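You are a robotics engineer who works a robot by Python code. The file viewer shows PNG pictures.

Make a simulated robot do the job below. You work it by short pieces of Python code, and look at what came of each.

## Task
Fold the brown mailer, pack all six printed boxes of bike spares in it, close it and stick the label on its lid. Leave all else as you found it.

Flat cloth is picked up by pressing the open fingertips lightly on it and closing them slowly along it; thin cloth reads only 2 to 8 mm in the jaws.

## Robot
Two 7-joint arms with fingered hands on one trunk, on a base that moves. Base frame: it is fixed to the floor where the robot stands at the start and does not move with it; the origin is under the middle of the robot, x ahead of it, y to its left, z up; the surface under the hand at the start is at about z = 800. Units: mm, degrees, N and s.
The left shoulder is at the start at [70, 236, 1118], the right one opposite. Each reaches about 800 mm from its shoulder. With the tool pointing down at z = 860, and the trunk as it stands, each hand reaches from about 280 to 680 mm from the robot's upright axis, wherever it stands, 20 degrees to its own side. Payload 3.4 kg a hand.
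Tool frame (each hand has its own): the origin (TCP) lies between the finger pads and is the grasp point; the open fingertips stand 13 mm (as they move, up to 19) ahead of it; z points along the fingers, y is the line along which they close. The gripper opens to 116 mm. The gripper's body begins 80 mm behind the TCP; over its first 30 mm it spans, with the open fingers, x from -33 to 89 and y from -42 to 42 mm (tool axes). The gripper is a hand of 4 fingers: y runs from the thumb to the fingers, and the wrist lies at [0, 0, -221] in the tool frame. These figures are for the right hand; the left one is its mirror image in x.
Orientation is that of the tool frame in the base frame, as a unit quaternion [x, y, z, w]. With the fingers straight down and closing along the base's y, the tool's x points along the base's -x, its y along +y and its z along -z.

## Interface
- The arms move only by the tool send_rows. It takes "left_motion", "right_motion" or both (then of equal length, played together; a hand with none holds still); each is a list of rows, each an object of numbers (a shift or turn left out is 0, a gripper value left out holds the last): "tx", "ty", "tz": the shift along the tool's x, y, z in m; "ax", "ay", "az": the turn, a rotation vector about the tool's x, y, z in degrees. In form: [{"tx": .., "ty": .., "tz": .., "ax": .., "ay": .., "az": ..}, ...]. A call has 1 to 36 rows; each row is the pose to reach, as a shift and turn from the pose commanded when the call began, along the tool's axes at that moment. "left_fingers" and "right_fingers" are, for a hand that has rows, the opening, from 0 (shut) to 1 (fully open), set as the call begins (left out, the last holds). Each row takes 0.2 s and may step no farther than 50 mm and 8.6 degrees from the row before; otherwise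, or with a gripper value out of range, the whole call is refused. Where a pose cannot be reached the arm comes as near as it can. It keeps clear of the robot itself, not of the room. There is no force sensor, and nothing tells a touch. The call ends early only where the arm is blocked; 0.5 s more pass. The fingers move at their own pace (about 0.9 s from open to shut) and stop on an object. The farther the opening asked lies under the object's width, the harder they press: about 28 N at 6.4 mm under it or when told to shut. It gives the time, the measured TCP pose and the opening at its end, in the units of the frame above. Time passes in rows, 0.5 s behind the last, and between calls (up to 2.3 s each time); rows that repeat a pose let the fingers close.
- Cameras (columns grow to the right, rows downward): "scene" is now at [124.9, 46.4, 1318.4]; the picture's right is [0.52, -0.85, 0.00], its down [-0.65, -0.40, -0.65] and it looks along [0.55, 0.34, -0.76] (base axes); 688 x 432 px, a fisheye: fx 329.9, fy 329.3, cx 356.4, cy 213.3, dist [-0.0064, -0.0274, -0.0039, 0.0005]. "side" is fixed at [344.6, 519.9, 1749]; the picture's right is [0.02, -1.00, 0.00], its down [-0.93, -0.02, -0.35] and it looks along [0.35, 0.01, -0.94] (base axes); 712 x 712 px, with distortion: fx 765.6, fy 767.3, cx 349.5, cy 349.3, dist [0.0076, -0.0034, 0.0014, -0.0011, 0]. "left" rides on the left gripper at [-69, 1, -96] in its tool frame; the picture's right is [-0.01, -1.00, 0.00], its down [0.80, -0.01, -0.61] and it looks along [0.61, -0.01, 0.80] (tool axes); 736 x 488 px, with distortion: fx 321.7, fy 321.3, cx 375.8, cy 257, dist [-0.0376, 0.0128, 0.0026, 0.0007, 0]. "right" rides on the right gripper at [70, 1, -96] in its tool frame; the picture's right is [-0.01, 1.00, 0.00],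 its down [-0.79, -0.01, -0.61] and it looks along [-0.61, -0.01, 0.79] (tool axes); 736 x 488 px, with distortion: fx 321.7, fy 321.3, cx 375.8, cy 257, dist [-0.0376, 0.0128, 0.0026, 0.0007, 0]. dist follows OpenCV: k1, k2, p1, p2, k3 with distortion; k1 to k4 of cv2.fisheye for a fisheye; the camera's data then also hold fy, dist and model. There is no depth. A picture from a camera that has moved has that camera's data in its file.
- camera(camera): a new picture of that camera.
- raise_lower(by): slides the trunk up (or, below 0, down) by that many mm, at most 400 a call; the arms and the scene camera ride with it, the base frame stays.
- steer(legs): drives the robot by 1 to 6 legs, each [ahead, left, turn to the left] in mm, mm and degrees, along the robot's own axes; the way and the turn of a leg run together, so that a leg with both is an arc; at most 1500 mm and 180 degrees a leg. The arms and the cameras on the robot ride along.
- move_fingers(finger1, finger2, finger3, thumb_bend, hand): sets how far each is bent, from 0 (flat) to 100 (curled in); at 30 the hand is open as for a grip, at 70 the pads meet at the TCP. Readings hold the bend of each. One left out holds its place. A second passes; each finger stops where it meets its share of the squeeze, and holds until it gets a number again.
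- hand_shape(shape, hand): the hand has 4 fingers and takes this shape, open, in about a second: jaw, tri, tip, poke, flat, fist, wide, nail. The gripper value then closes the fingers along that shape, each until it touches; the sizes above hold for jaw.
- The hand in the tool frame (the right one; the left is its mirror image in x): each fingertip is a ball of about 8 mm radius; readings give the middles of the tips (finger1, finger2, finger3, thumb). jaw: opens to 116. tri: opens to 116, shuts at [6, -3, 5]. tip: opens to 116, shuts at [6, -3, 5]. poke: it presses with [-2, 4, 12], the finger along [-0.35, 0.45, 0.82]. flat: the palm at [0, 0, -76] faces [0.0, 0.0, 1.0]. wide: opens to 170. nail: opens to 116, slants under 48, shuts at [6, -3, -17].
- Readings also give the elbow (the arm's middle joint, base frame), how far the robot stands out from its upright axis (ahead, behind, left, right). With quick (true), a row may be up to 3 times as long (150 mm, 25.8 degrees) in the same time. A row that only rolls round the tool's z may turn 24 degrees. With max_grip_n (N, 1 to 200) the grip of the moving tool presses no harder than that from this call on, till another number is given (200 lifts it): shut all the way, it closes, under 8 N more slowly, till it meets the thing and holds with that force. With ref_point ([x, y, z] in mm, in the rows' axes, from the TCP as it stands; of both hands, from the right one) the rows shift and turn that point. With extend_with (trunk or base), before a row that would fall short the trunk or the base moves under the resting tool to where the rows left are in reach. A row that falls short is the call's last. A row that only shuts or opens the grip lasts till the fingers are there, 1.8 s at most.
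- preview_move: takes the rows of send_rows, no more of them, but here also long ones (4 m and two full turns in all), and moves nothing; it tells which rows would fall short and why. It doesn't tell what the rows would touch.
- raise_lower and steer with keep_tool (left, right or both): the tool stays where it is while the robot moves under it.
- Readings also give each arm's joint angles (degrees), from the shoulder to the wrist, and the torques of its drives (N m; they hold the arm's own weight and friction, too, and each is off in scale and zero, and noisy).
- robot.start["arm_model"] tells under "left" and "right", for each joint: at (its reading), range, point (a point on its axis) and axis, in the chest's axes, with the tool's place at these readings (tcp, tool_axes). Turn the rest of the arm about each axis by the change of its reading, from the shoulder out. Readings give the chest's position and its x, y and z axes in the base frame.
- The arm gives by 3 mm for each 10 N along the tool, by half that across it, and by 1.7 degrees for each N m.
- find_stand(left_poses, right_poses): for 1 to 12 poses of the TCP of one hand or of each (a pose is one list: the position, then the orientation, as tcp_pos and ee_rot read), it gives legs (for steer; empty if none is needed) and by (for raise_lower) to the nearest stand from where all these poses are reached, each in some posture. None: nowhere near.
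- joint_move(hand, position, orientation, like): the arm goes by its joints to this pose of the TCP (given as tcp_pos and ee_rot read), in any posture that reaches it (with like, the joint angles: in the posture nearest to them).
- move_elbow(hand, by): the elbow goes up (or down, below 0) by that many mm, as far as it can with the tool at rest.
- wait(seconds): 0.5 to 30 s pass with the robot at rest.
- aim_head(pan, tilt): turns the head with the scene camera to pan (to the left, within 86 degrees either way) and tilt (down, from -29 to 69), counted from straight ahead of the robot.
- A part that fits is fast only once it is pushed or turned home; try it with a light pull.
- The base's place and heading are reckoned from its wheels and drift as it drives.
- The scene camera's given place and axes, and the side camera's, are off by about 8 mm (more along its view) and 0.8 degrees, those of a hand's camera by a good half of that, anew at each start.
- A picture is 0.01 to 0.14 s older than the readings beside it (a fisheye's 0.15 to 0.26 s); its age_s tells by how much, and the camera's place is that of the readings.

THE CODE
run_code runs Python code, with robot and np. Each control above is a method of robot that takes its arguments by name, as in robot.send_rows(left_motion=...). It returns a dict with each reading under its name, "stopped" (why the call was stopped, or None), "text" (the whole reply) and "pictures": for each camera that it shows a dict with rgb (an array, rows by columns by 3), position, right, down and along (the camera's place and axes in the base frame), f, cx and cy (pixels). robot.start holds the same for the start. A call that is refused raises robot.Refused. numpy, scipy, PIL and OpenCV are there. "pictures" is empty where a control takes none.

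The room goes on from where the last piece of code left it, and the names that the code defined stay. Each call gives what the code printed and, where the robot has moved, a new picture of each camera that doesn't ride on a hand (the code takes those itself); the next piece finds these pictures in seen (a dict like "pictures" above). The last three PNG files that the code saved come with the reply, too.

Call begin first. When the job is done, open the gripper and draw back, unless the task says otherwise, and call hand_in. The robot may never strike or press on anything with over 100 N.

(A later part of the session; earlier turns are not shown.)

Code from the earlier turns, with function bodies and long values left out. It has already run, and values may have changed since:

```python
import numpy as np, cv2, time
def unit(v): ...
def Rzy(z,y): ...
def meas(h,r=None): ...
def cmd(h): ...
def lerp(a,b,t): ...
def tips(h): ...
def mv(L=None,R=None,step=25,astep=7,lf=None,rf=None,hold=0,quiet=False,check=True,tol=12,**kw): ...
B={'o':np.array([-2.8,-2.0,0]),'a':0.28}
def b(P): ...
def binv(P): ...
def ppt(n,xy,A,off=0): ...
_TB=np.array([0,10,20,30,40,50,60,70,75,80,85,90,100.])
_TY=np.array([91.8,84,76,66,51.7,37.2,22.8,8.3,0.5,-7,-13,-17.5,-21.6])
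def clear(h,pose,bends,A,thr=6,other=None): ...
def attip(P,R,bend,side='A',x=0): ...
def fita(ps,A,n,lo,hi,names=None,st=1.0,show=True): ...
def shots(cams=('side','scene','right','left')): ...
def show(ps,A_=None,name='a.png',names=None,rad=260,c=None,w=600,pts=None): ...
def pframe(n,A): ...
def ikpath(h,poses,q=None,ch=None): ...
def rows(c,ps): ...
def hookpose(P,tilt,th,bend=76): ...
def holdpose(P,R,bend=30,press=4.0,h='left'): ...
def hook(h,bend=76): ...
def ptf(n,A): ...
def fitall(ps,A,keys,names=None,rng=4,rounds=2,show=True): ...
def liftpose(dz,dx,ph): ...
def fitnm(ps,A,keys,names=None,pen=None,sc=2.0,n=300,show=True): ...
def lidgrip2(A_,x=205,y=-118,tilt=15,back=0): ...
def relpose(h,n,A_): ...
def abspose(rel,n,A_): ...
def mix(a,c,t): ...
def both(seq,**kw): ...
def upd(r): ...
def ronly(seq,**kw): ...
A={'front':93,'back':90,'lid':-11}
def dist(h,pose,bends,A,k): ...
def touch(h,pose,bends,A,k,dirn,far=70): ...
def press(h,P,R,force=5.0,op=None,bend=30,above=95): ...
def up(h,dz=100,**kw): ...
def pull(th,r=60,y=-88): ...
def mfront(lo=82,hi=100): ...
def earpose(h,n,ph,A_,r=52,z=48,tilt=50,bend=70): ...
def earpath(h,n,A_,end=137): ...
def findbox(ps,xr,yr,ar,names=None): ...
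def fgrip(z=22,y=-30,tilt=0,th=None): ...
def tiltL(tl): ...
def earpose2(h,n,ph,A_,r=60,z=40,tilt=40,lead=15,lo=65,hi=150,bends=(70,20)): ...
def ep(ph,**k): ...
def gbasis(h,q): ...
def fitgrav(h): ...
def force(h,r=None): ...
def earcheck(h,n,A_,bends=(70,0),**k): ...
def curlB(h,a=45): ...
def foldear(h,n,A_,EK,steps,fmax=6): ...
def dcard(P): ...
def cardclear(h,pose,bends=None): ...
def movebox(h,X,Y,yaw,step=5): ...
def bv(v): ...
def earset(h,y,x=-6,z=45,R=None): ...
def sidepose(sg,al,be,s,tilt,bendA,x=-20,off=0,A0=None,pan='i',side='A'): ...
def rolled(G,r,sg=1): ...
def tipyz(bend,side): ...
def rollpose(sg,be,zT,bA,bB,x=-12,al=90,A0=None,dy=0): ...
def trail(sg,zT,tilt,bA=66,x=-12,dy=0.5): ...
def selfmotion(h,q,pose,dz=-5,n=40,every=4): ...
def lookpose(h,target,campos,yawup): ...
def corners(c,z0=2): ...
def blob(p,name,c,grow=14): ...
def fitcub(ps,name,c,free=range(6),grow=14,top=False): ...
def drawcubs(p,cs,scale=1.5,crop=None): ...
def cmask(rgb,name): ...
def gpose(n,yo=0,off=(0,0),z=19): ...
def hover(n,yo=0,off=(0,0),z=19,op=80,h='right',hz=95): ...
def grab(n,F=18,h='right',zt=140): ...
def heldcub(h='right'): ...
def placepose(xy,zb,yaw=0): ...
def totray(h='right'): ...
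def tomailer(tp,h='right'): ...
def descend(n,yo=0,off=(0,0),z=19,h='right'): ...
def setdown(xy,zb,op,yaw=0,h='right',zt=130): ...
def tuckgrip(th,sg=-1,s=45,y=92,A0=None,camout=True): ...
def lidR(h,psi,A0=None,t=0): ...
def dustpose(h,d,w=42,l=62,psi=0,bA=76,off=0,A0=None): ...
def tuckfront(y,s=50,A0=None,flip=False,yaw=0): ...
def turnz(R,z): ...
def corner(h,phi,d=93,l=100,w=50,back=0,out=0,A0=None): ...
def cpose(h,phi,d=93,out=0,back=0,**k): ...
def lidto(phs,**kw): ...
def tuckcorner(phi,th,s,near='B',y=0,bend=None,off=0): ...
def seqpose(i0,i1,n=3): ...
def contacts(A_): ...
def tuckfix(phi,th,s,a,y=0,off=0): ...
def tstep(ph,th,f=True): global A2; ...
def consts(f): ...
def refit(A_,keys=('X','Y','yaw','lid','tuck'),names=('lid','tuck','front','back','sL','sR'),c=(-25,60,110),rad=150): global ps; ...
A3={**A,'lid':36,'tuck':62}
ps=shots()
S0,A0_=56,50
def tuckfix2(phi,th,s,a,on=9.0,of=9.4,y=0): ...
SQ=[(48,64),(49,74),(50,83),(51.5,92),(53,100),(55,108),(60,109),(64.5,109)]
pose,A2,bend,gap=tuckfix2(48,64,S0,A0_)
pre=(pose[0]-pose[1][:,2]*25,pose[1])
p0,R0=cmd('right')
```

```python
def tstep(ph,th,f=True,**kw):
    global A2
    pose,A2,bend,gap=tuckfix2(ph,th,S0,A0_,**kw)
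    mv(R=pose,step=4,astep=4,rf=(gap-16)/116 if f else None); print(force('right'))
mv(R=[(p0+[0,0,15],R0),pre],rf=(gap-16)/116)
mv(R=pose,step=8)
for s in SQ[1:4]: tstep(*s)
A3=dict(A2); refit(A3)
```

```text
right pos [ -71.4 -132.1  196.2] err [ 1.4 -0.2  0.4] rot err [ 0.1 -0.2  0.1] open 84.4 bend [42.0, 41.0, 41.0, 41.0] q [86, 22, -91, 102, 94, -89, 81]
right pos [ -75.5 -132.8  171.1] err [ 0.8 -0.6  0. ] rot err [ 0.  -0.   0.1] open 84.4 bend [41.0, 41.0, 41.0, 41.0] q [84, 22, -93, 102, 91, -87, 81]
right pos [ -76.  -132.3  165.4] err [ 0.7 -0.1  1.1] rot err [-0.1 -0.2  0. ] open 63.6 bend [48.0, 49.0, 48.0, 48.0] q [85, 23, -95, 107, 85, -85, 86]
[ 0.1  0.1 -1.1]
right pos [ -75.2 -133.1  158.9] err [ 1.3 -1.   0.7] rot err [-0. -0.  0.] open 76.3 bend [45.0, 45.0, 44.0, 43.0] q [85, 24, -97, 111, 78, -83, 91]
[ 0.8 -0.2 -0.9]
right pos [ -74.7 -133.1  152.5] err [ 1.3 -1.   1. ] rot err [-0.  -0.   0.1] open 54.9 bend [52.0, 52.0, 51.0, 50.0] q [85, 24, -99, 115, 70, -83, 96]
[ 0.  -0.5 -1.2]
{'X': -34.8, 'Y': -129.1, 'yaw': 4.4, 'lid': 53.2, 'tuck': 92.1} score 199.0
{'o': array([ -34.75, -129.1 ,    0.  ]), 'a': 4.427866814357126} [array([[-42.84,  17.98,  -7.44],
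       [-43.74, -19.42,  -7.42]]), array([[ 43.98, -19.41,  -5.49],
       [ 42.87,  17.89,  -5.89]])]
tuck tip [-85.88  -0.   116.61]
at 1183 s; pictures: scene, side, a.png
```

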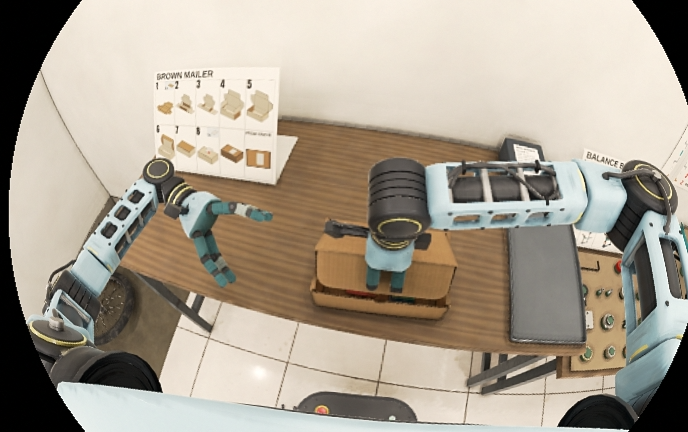

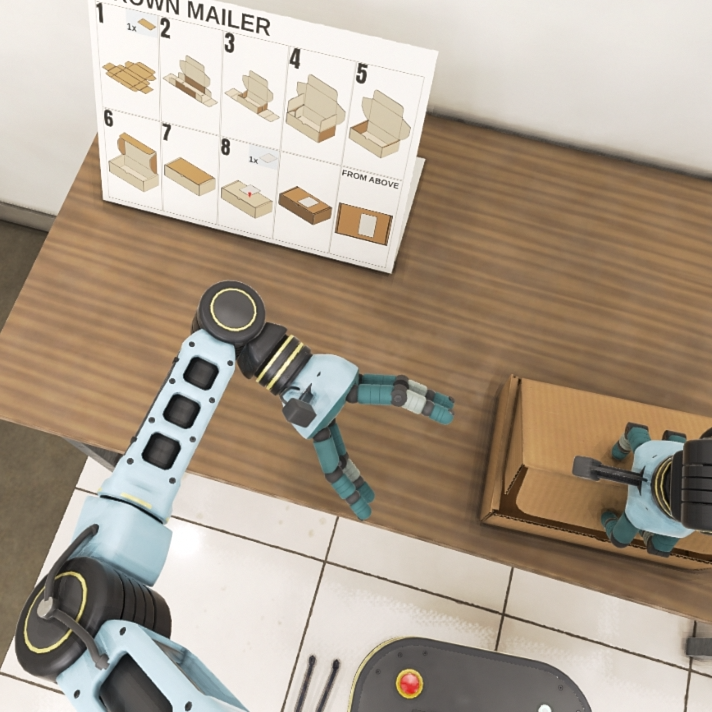

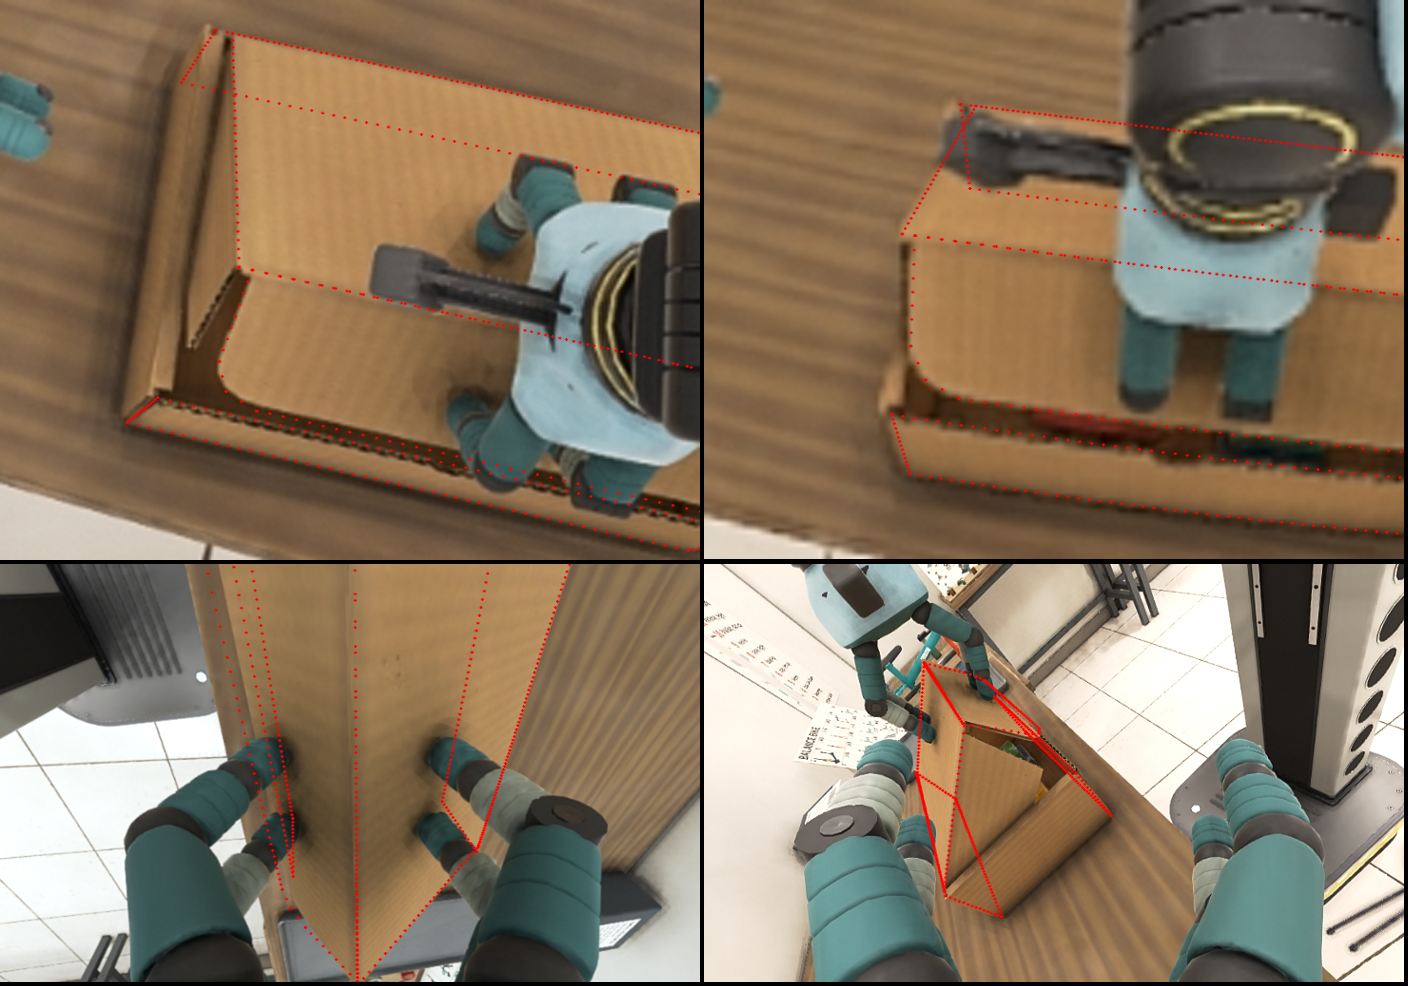

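```python
print(fita(ps,A3,'tuck',85,115,names=['tuck'],st=0.5))
for i in range(4): print(fita([ps[i]],dict(A3),'tuck',85,115,names=['tuck'],st=0.5))
refit(A3,keys=('lid','tuck'))
print(robot.wait(seconds=0.5)['text'][:1500])
```

```text
tuck [(95.5, 18.5), (86.5, 7.6), (107.5, -3.0)]
95.5
tuck [(85.0, 8.0), (93.0, 6.8), (105.5, -0.5)]
85.0
tuck [(92.0, 5.0)]
92.0
tuck [(95.5, 6.2), (85.0, 1.4), (111.0, 1.2)]
95.5
tuck [(94.5, 2.9), (115.0, 0.5), (107.5, 0.2)]
94.5
{'lid': 53.2, 'tuck': 95.6} score 205.4
{'o': array([ -34.75, -129.1 ,    0.  ]), 'a': 4.427866814357126} [array([[-42.84,  17.98,  -7.43],
       [-43.74, -19.42,  -7.41]]), array([[ 43.57, -19.41,  -8.16],
       [ 42.43,  17.89,  -8.5 ]])]
tuck tip [-82.27   0.   114.27]
time_s: 1184.0
left_tcp_pos: [521.6, 469.3, 973.8]
left_ee_rot: [0.778, 0.163, -0.431, 0.427]
left_opening: 115.8
left_shape: jaw
left_bend: [30.0, 30.0, 29.0, 29.0]
left_fingertips: [[-19.1, 66.1, 4.2], [19.1, 66.1, 5.6], [18.8, -66.5, 4.7], [-18.0, -66.0, 5.8]]
left_joint angles: [21.0, 52.2, -28.4, 81.0, 128.2, -101.9, -43.9]
left_joint torques: [9.81, 6.1, 5.45, 2.65, 0.63, -0.31, -0.02]
left_elbow: [345.9, 719.4, 1086.3]
right_tcp_pos: [496.0, 227.5, 952.5]
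right_ee_rot: [0.769, 0.633, 0.057, 0.071]
right_opening: 58.2
right_shape: jaw
right_bend: [51.0, 51.0, 50.0, 49.0]
right_fingertips: [[19.4, 36.6, 4.1], [-19.2, 35.3, 5.2], [-19.3, -37.6, 5.2], [18.6, -38.1, 4.7]]
right_joint angles: [85.3, 23.5, -99.3, 115.4, 70.6, -82.9, 96.2]
right_joint torques: [9.61, -0.27, 6.26, -1.51, -0.39, 0.04, -0.17]
right_elbow: [393.9, -58.9, 1218.6]
trunk travel left (down, up): [-751.0, 189.0]
robot x, y, heading: [114.0, 309.1, -9.2]
stands out: [508.0, 263.0, 517.0, 376.0]
chest position: [121.8, 310.9, 1244.8]
chest axes: [[0.9869, -0.1613, -0.002], [0.1613, 0.9869, -0.0012], [0.0022, 0.0009, 1.0]]
head pan, tilt: [6.1, 54.0]
at 1184 s; pictures: scene, side, a.png
```

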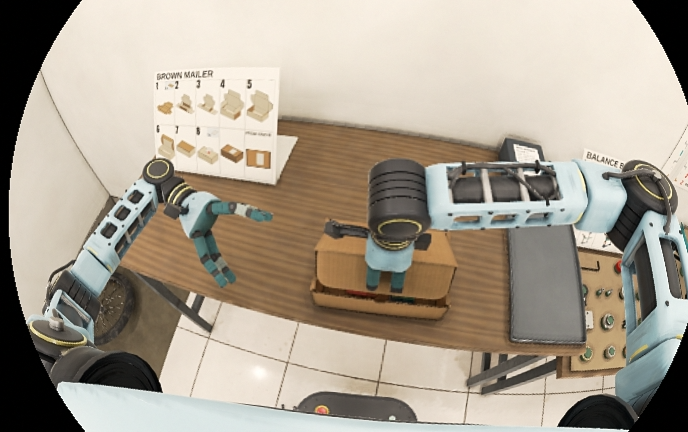

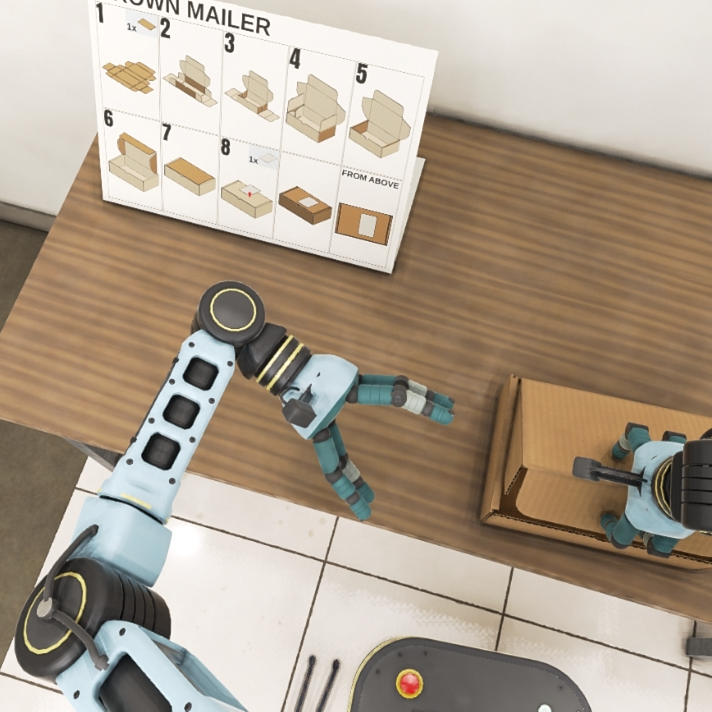

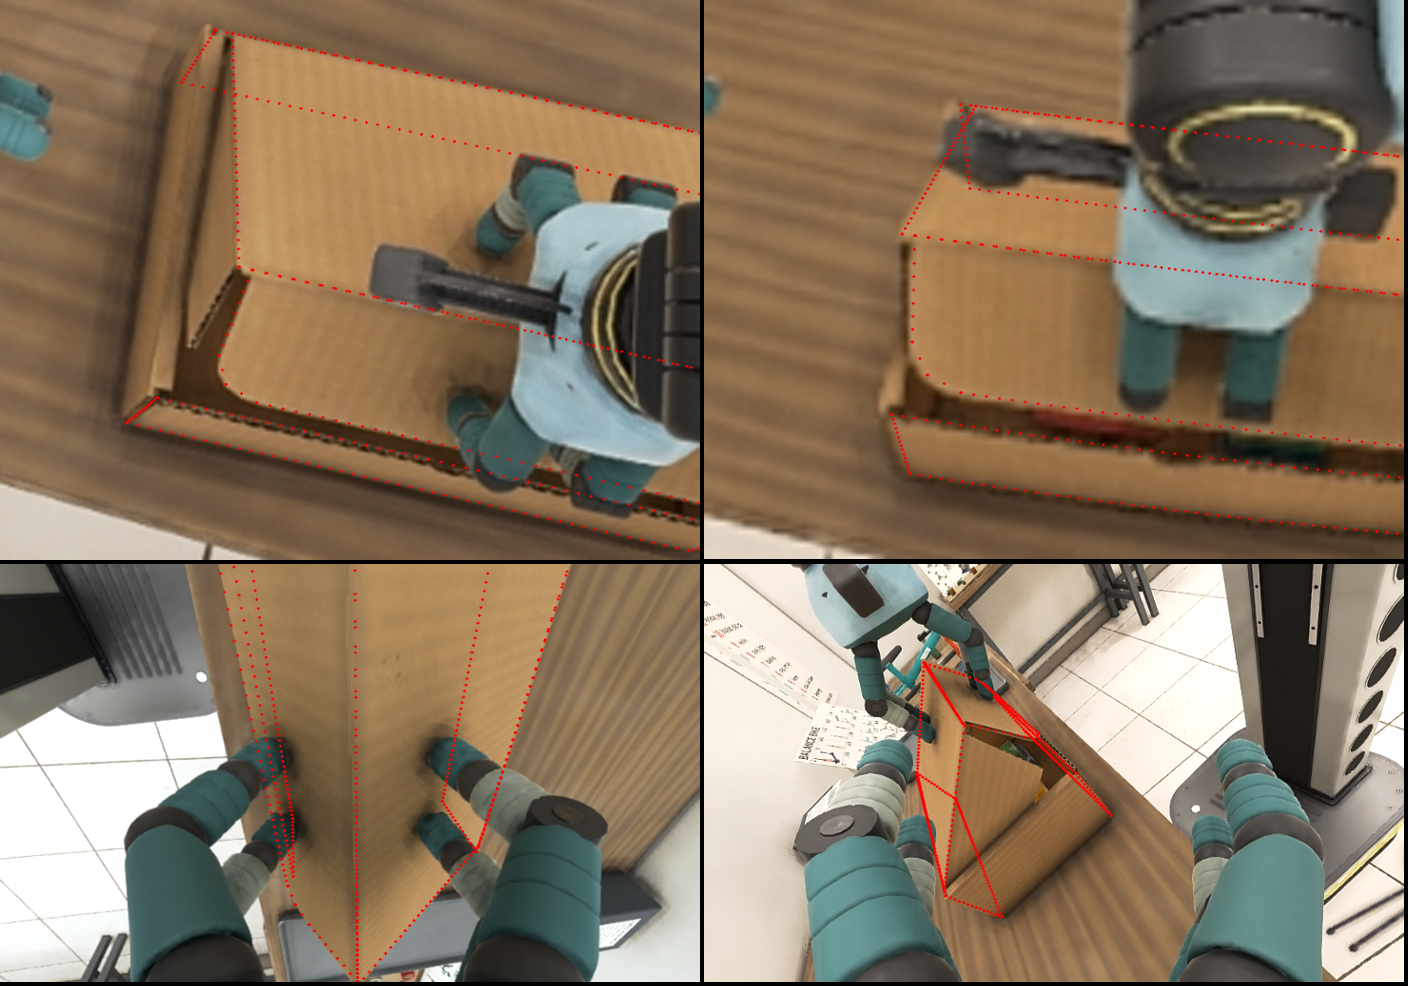

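```python
r=robot.move_fingers(finger1=51,finger2=51,finger3=51,thumb_bend=51,hand='right'); upd(r); print(r['right_bend'],r['right_opening'],r['right_fingertips'])
refit(A3,keys=('lid','tuck'))
for ph,th in ((A3['lid'],A3['tuck']),(54,101),(55,107),(60,108),(65,108)):
    pose,A2,bend,gap=tuckfix2(ph,th,43,43,on=8.3,of=7.4)
    print(ph,th,binv(pose[0]),pose[1][:,2],round(bend,1),round(gap,1),binv(ppt('tuck',[319+70.5,0],A2)[0]))
print(binv(cmd('right')[0]),cmd('right')[1][:,2],binv(meas('right')[0]))
```

```text
[52.0, 52.0, 47.0, 47.0] 63.5 [[19.6, 34.7, 5.2], [-19.2, 35.3, 5.2], [-19.3, -42.0, 2.6], [18.7, -43.7, 3.7]]
{'lid': 54.0, 'tuck': 87.1} score 177.0
{'o': array([ -34.75, -129.1 ,    0.  ]), 'a': 4.427866814357126} [array([[-45.36,  18.4 ,  -8.24],
       [-45.71, -20.4 ,  -8.73]]), array([[ 45.96, -20.49,  -7.07],
       [ 48.02,  17.5 ,  -7.27]])]
tuck tip [-91.31   0.   117.95]
53.9981091094422 87.0934938043356 [-44.78  -0.   153.96] [ 0.12  0.01 -0.99] 50.4 73.2 [-91.31   0.   117.95]
54 101 [-41.5    0.   150.24] [ 0.24  0.02 -0.97] 52.6 66.8 [-76.84  -0.   108.9 ]
55 107 [-41.03   0.   146.79] [ 0.31  0.02 -0.95] 53.7 63.8 [-70.44   0.   103.48]
60 108 [-46.14   0.   135.68] [ 0.4   0.03 -0.92] 53.9 63.3 [-70.78  -0.    89.87]
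65 108 [-50.58  -0.   124.33] [ 0.48  0.04 -0.88] 53.9 63.3 [-71.13  -0.    76.55]
[-41.4    0.17 151.48] [ 0.18  0.01 -0.98] [-40.54  -1.19 151.6 ]
at 1186 s; pictures: scene, side, a.png
```

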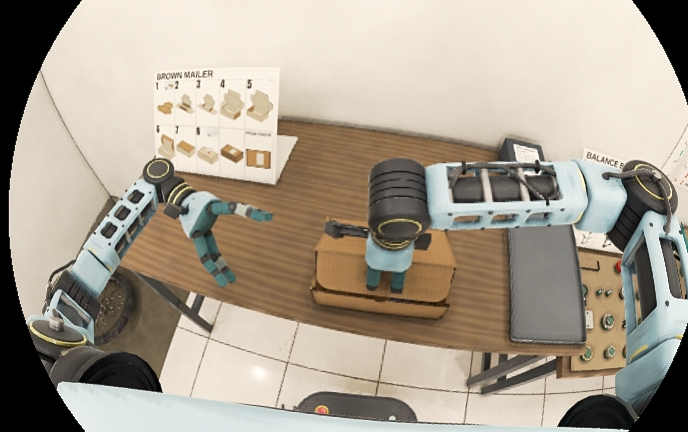

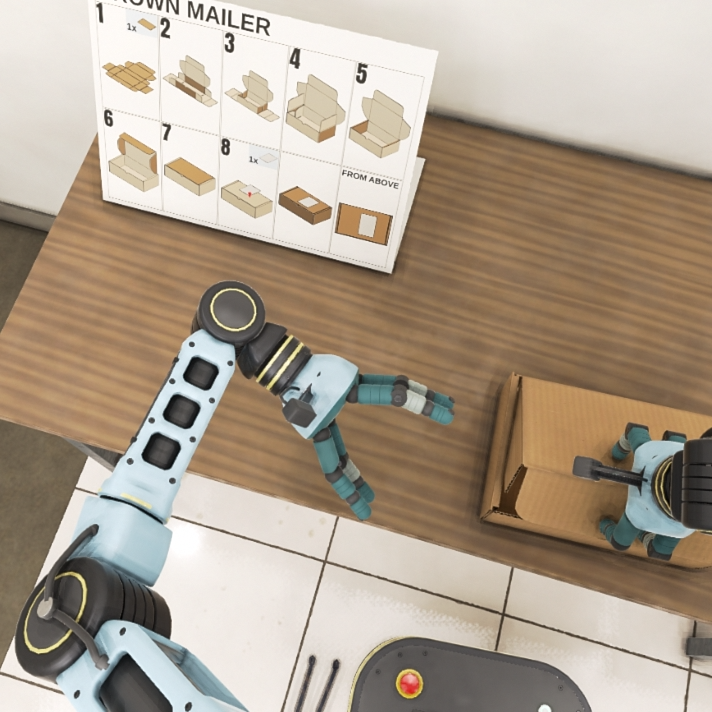

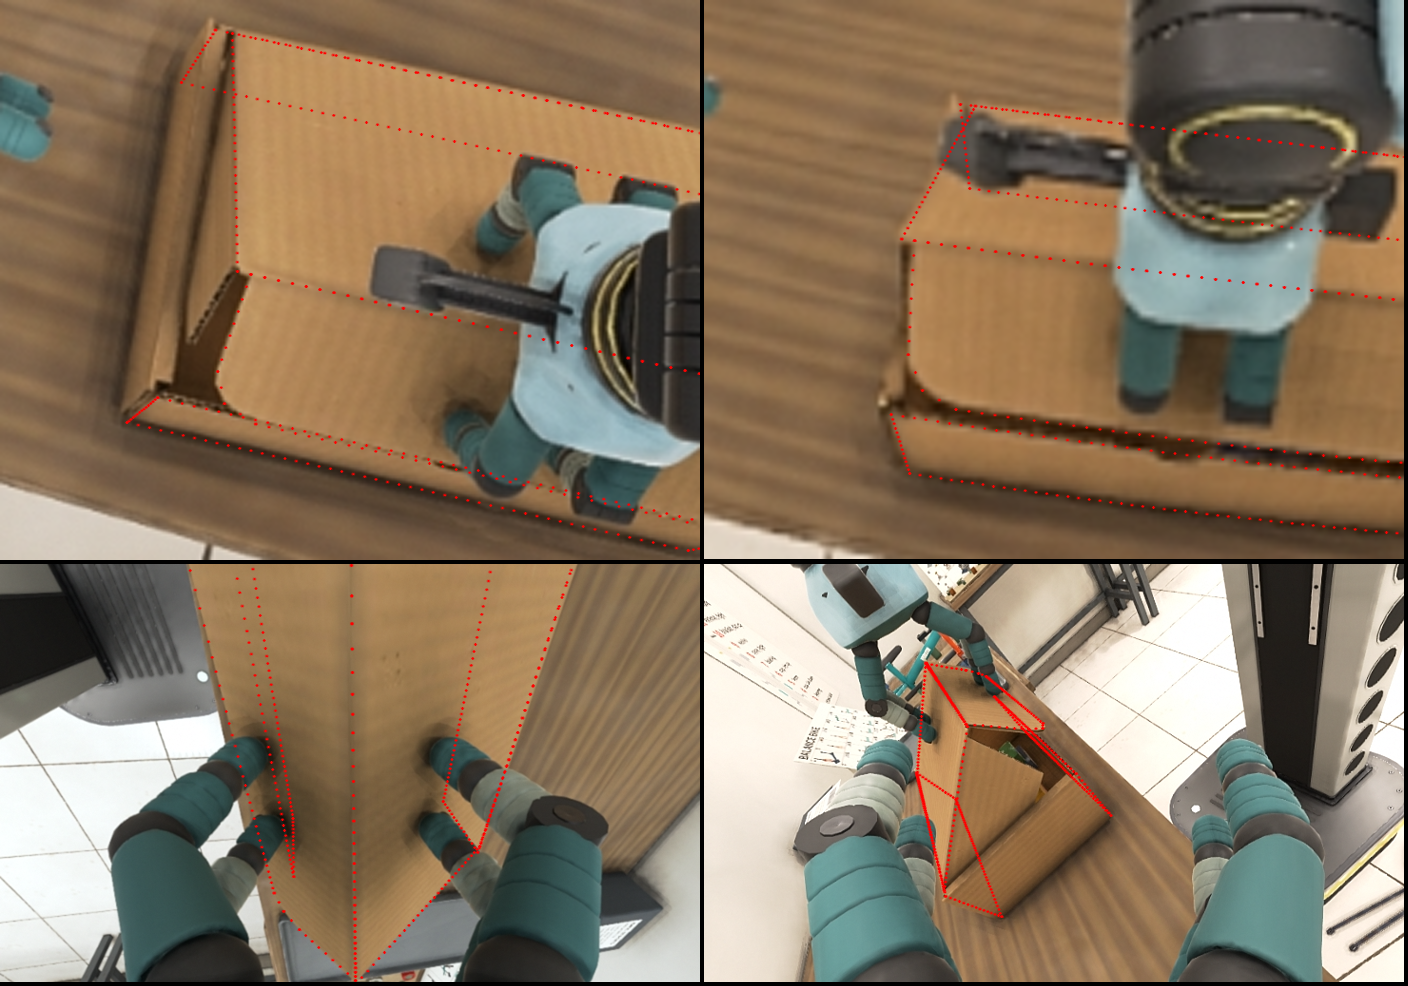

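```python
r=robot.move_fingers(finger1=55,finger2=55,finger3=57,thumb_bend=57,hand='right'); upd(r); print(r['right_bend'],r['right_opening'],force('right'))
def refit2(A_):
    global ps
    ps=shots(); fitnm(ps,A_,['X','Y','yaw','lid'],names=['lid','front','back','sL','sR'])
    A_['tuck']=fita(ps,A_,'tuck',80,125,names=['tuck'],st=0.5)
    refit(A_)
refit2(A3)
```

```text
[56.0, 56.0, 57.0, 60.0] 35.0 [-2.   0.1 -3.2]
{'X': -34.7, 'Y': -129.1, 'yaw': 2.8, 'lid': 54.3} score 188.0
tuck [(116.5, 16.4), (84.0, 9.8), (91.0, 2.5)]
{'X': -34.8, 'Y': -129.2, 'yaw': 2.9, 'lid': 54.9, 'tuck': 116.6} score 229.3
{'o': array([ -34.79, -129.18,    0.  ]), 'a': 2.857636337401342} [array([[-40.88,  17.22,  -6.75],
       [-41.6 , -20.18,  -6.71]]), array([[ 29.98, -20.87, -11.03],
       [ 28.1 ,  16.18,  -7.09]])]
tuck tip [-58.96   0.   101.13]
at 1187 s; pictures: scene, side, a.png
```

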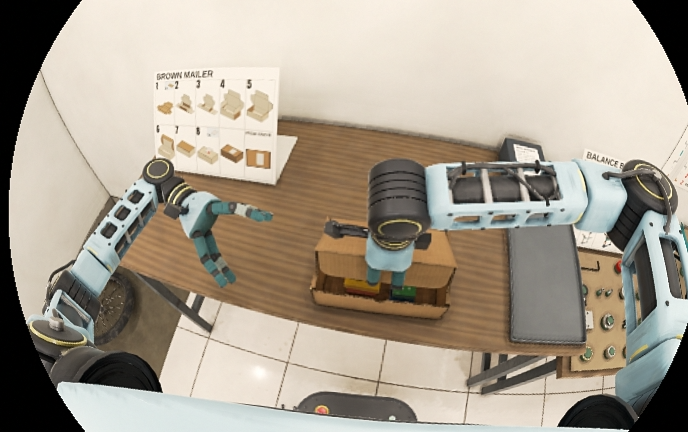

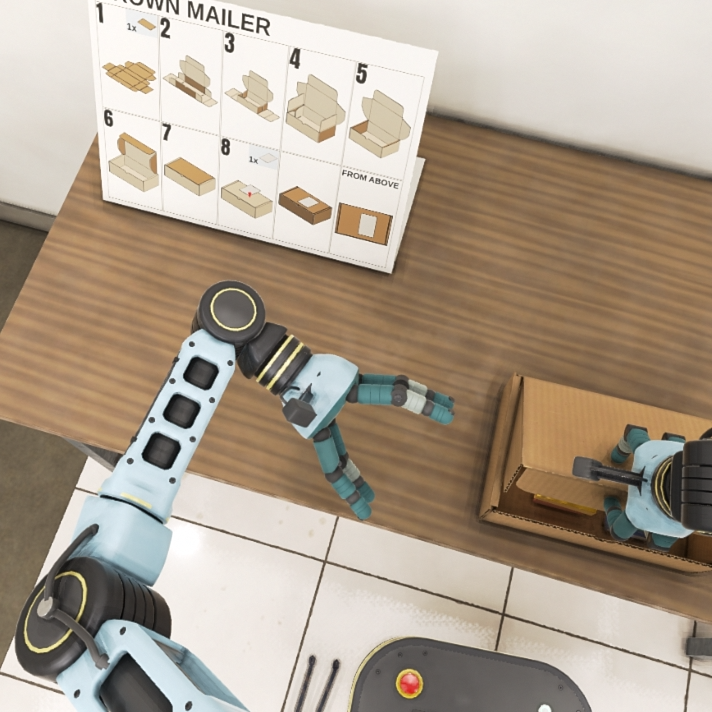

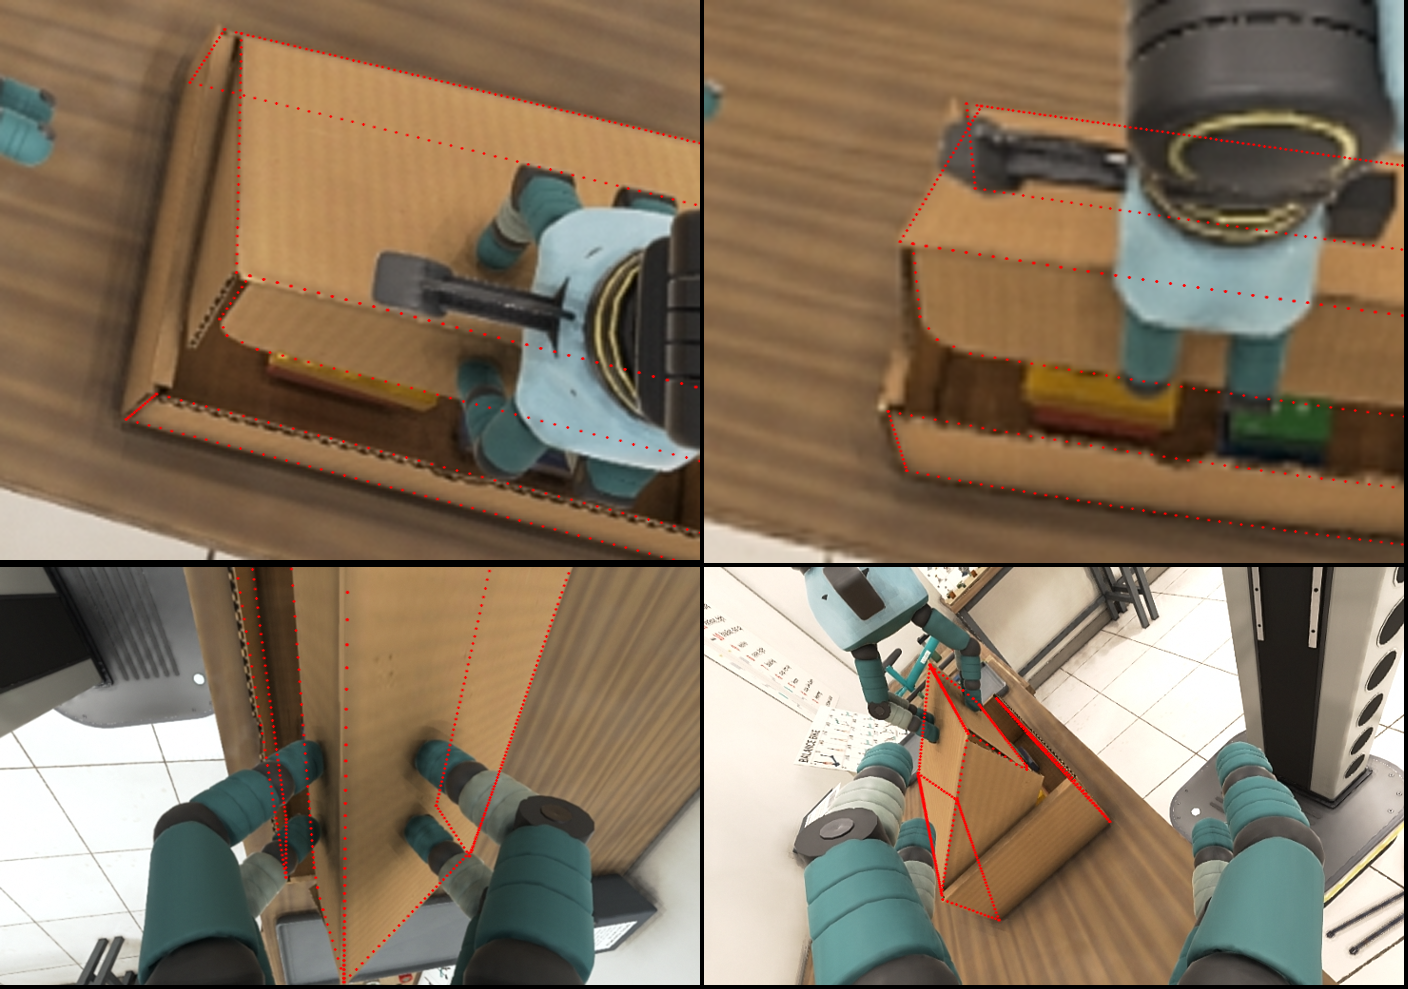

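```python
from scipy.spatial.transform import Rotation as Rot
def abouthinge(pose,d):
    H=ppt('lid',[160,0],A3)[0]; ax=bv([0,-1,0])
    Q=Rot.from_rotvec(ax*np.radians(d)).as_matrix()
    return (H+Q@(pose[0]-H),Q@pose[1])
print(binv(ppt('lid',[160,0],A3)[0]))
c0=cmd('right')
for d in (0,5,10,15):
    A4={**A3,'lid':A3['lid']+d}; pp=abouthinge(c0,d)
    print(d,binv(pp[0]),clear('right',pp,(56,58),A4),binv(ppt('tuck',[319+70.5,0],A4)[0]))
ikpath('right',[abouthinge(c0,d) for d in (5,10,15)])
```

```text
[81.57  0.   79.2 ]
0 [-41.35  -0.9  151.48] ['lid:t0 -5', 'tuck:t2 3'] [-58.96   0.   101.13]
5 [-47.18  -0.9  140.5 ] ['lid:t0 -5', 'tuck:t2 3'] [-60.34   0.    88.8 ]
10 [-52.03  -0.9  129.04] ['lid:t0 -5', 'tuck:t2 3'] [-60.63   0.    76.4 ]
15 [-55.87  -0.9  117.21] ['lid:t0 -5', 'tuck:t2 3'] [-59.85  -0.    64.02]
   q [84, 22, -102, 118, 63, -83, 101] m 26 err 0.0 0.0 elbow [ -98. -433.  410.] wrist [-141. -136.  354.]
   q [80, 22, -103, 120, 54, -86, 105] m 24 err 0.0 0.0 elbow [-100. -431.  392.] wrist [-164. -138.  336.]
   q [75, 21, -103, 122, 44, -90, 108] m 22 err 0.0 0.0 elbow [-105. -428.  370.] wrist [-186. -139.  317.]
at 1187 s; pictures: none, as the robot has not moved
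```

```python
mv(R=[abouthinge(c0,d) for d in (2,4,6,8,10,12,14)],step=6,astep=3)
print(force('right'))
A3['lid']+=14
refit(A3)
```

```text
right pos [ -87.9 -134.4  121.1] err [ 2.  -1.5  1.5] rot err [-0.2 -0.1  0.3] open 33.7 bend [57.0, 58.0, 57.0, 59.0] q [85, 20, -109, 123, 51, -85, 112]
[-1.5 -0.1 -4.3]
{'X': -35.8, 'Y': -129.9, 'yaw': 3.2, 'lid': 69.6, 'tuck': 118.4} score 216.3
{'o': array([ -35.85, -129.9 ,    0.  ]), 'a': 3.196283511361102} [array([[-40.27,  18.24,  -8.86],
       [-40.43, -18.88,  -8.65]]), array([[ 28.05, -20.56, -11.14],
       [ 25.57,  16.69,  -6.21]])]
tuck tip [-57.62  -0.    64.97]
at 1189 s; pictures: scene, side, a.png
```

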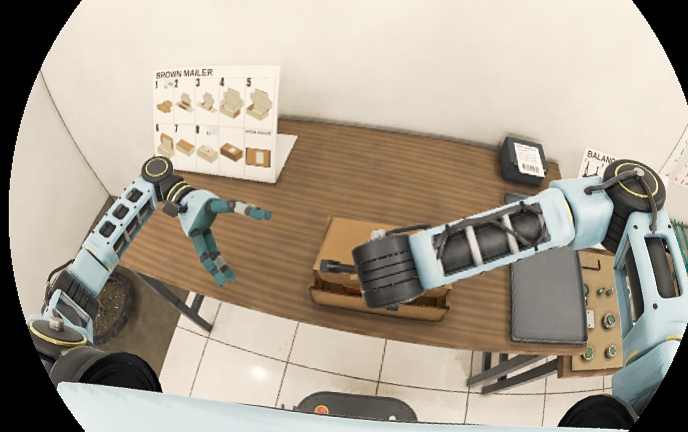

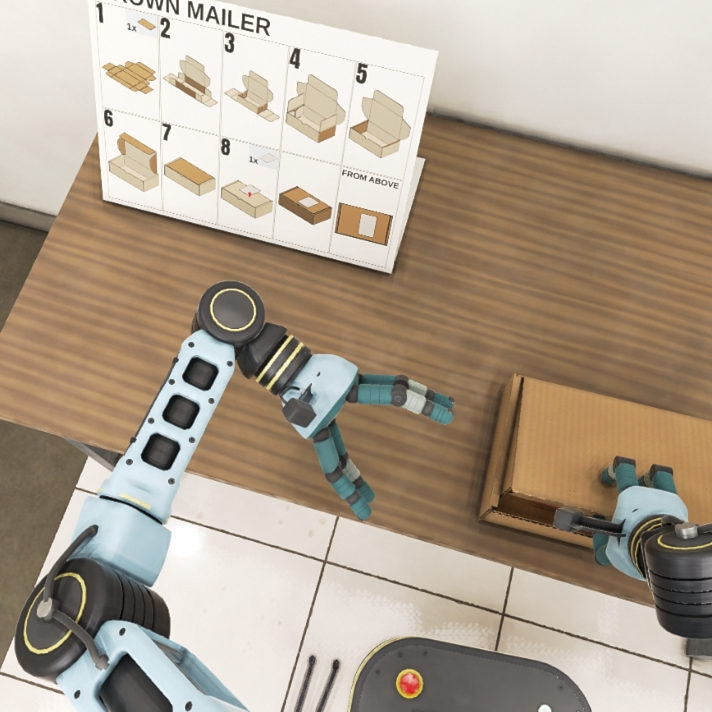

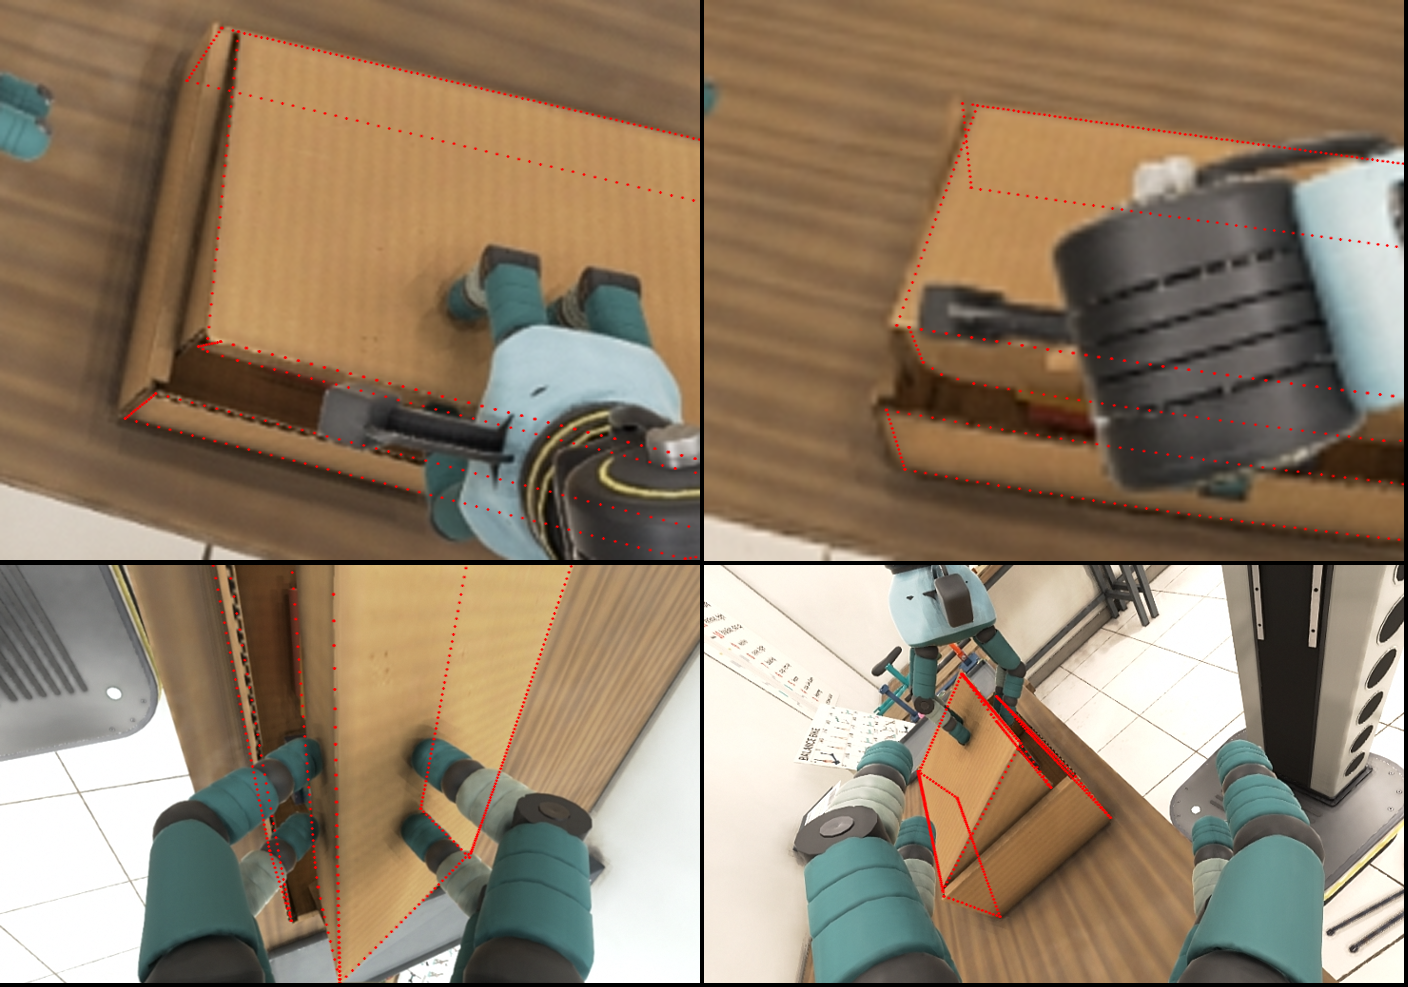

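```python
r=robot.move_fingers(finger3=45,thumb_bend=45,hand='right'); upd(r); print(r['right_bend'],force('right'))
r=robot.move_fingers(finger3=28,thumb_bend=28,hand='right'); upd(r); print(r['right_bend'],force('right'))
A3['tuck']=100
refit(A3)
print([binv(t) for t in tips('right')])
```

```text
[55.0, 55.0, 45.0, 45.0] [ 0.3  0.4 -0.3]
[55.0, 55.0, 33.0, 27.0] [0.1 0.1 0. ]
{'X': -35.7, 'Y': -132.5, 'yaw': 2.9, 'lid': 70.5, 'tuck': 99.2} score 234.2
{'o': array([ -35.71, -132.47,    0.  ]), 'a': 2.904296038147881} [array([[-43.05,  21.63, -11.35],
       [-43.54, -16.86, -11.84]]), array([[ 47.71, -19.8 , -31.64],
       [ 50.81,  18.37, -36.77]])]
tuck tip [-80.96  -0.    62.99]
[array([-23.92,  21.63, 128.65]), array([-23.3 , -16.86, 128.94]), array([-107.99,  -19.8 ,   91.1 ]), array([-113.59,   18.37,   88.97])]
at 1191 s; pictures: scene, side, a.png
```

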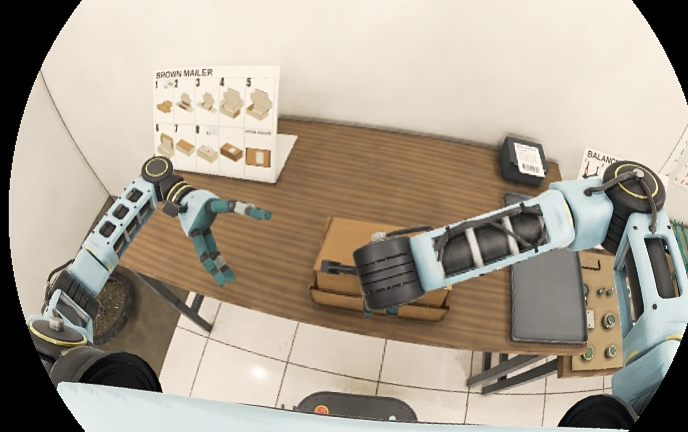

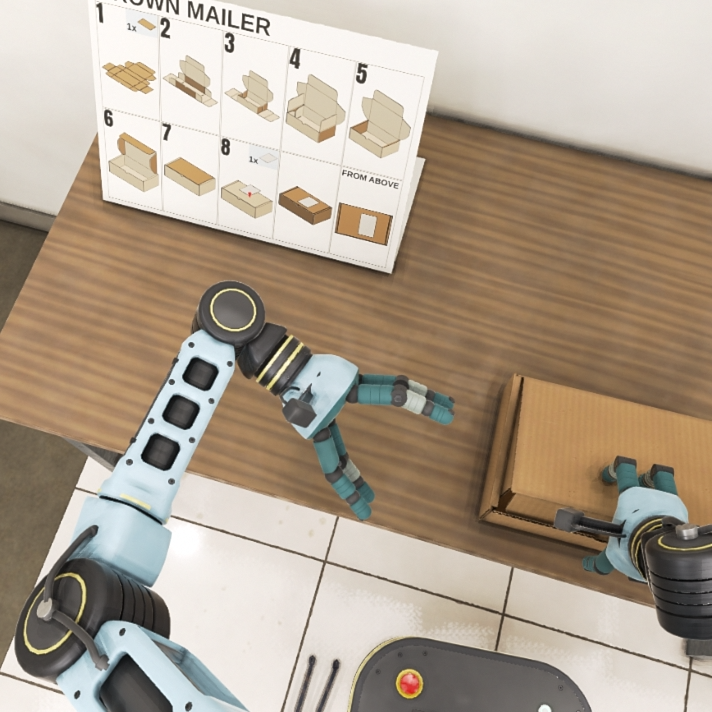

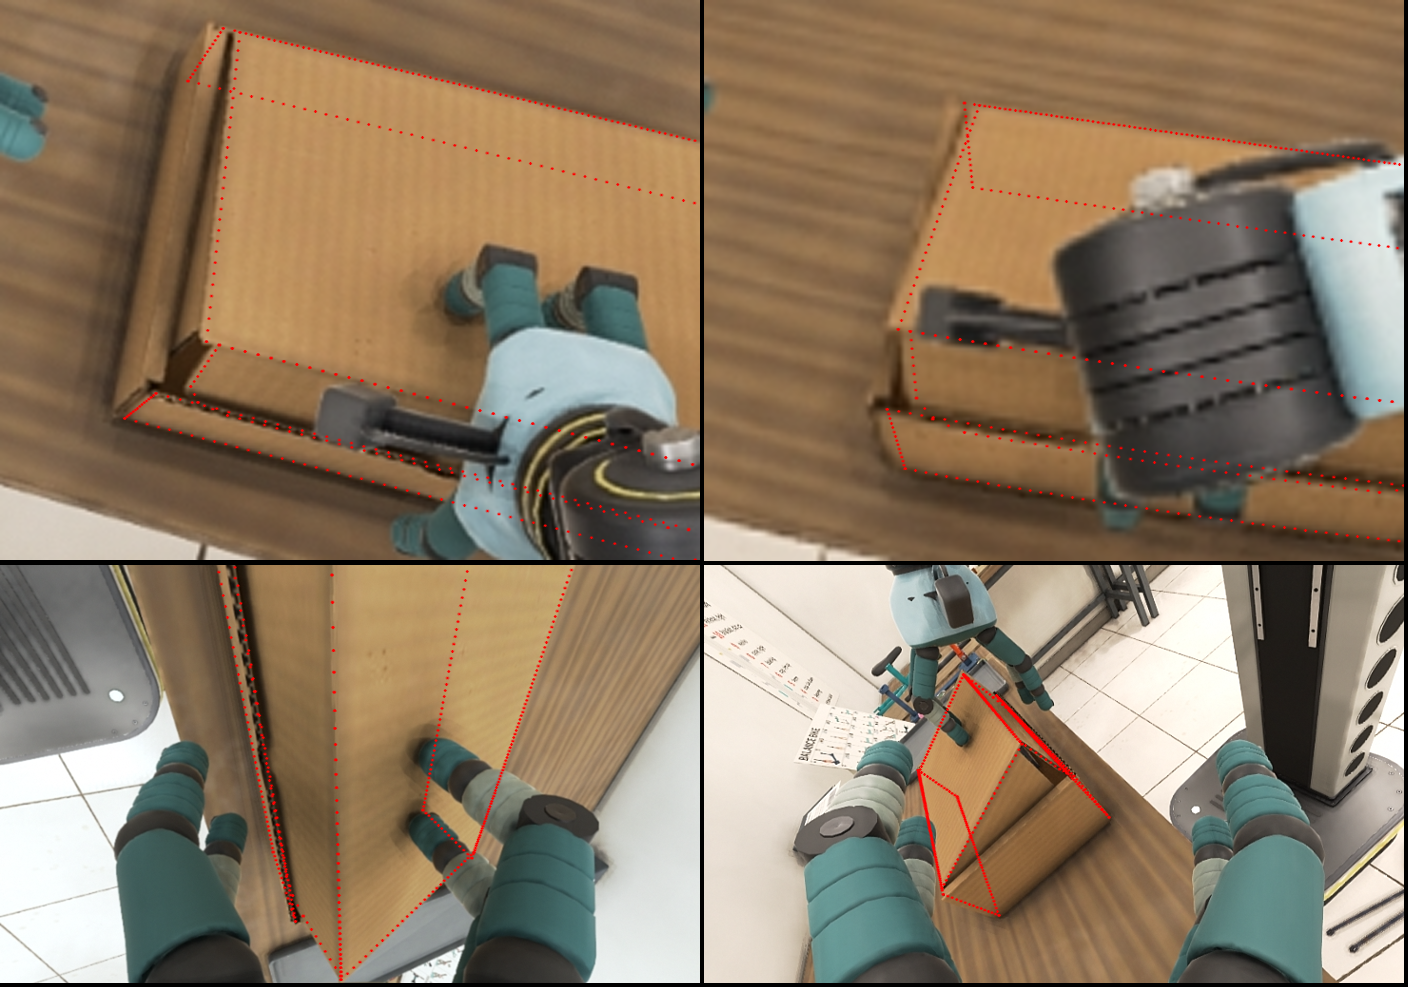

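```python
B['o'][1]=-130
c1=cmd('right'); T0=tips('right')[:2].mean(0)
def lidpush(d):
    T=abouthinge((T0,np.eye(3)),d)[0]; return (c1[0]+T-T0,c1[1])
for d in (5,10,15,20,22):
    A4={**A3,'lid':min(90,70.5+d-1.2),'tuck':95}; pp=lidpush(d); print(d,binv(pp[0]),binv(pp[0]-c1[0]+T0),clear('right',pp,(55,30),A4))
mv(R=[lidpush(d) for d in (3,6,9,12,15)],step=5)
print(force('right'))
A3['lid']=84; A3['tuck']=93
refit(A3,keys=('X','Y','yaw','lid'),names=('lid','front','back','sL','sR'))
```

```text
5 [-58.15  -0.08 110.23] [-27.66  -0.09 119.43] ['lid:t0 -2']
10 [-61.24  -0.08 100.56] [-30.75  -0.09 109.76] ['lid:t0 -2']
15 [-63.48  -0.08  90.66] [-32.98  -0.09  99.85] ['lid:t0 -2']
20 [-64.84  -0.08  80.6 ] [-34.35  -0.09  89.79] ['lid:t0 -2']
22 [-65.14  -0.08  76.54] [-34.65  -0.09  85.74] ['lid:t0 -4']
right pos [ -97.5 -133.8   90.5] err [ 1.6 -0.5 -0.2] rot err [ 0.1 -0.1 -0.1] open 82.5 bend [55.0, 55.0, 29.0, 27.0] q [81, 18, -112, 122, 46, -84, 114]
[-1.  -0.2 -1.4]
{'X': -36.4, 'Y': -130.2, 'yaw': 3.0, 'lid': 85.4} score 196.0
{'o': array([ -36.38, -130.23,    0.  ]), 'a': 3.013087426742781} [array([[-43.67,  19.87,  -8.65],
       [-45.77, -19.  ,  -9.06]]), array([[ 35.1 , -20.07, -41.38],
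       [ 34.85,  16.8 , -43.49]])]
tuck tip [-78.99  -0.    21.75]
at 1194 s; pictures: scene, side, a.png
```

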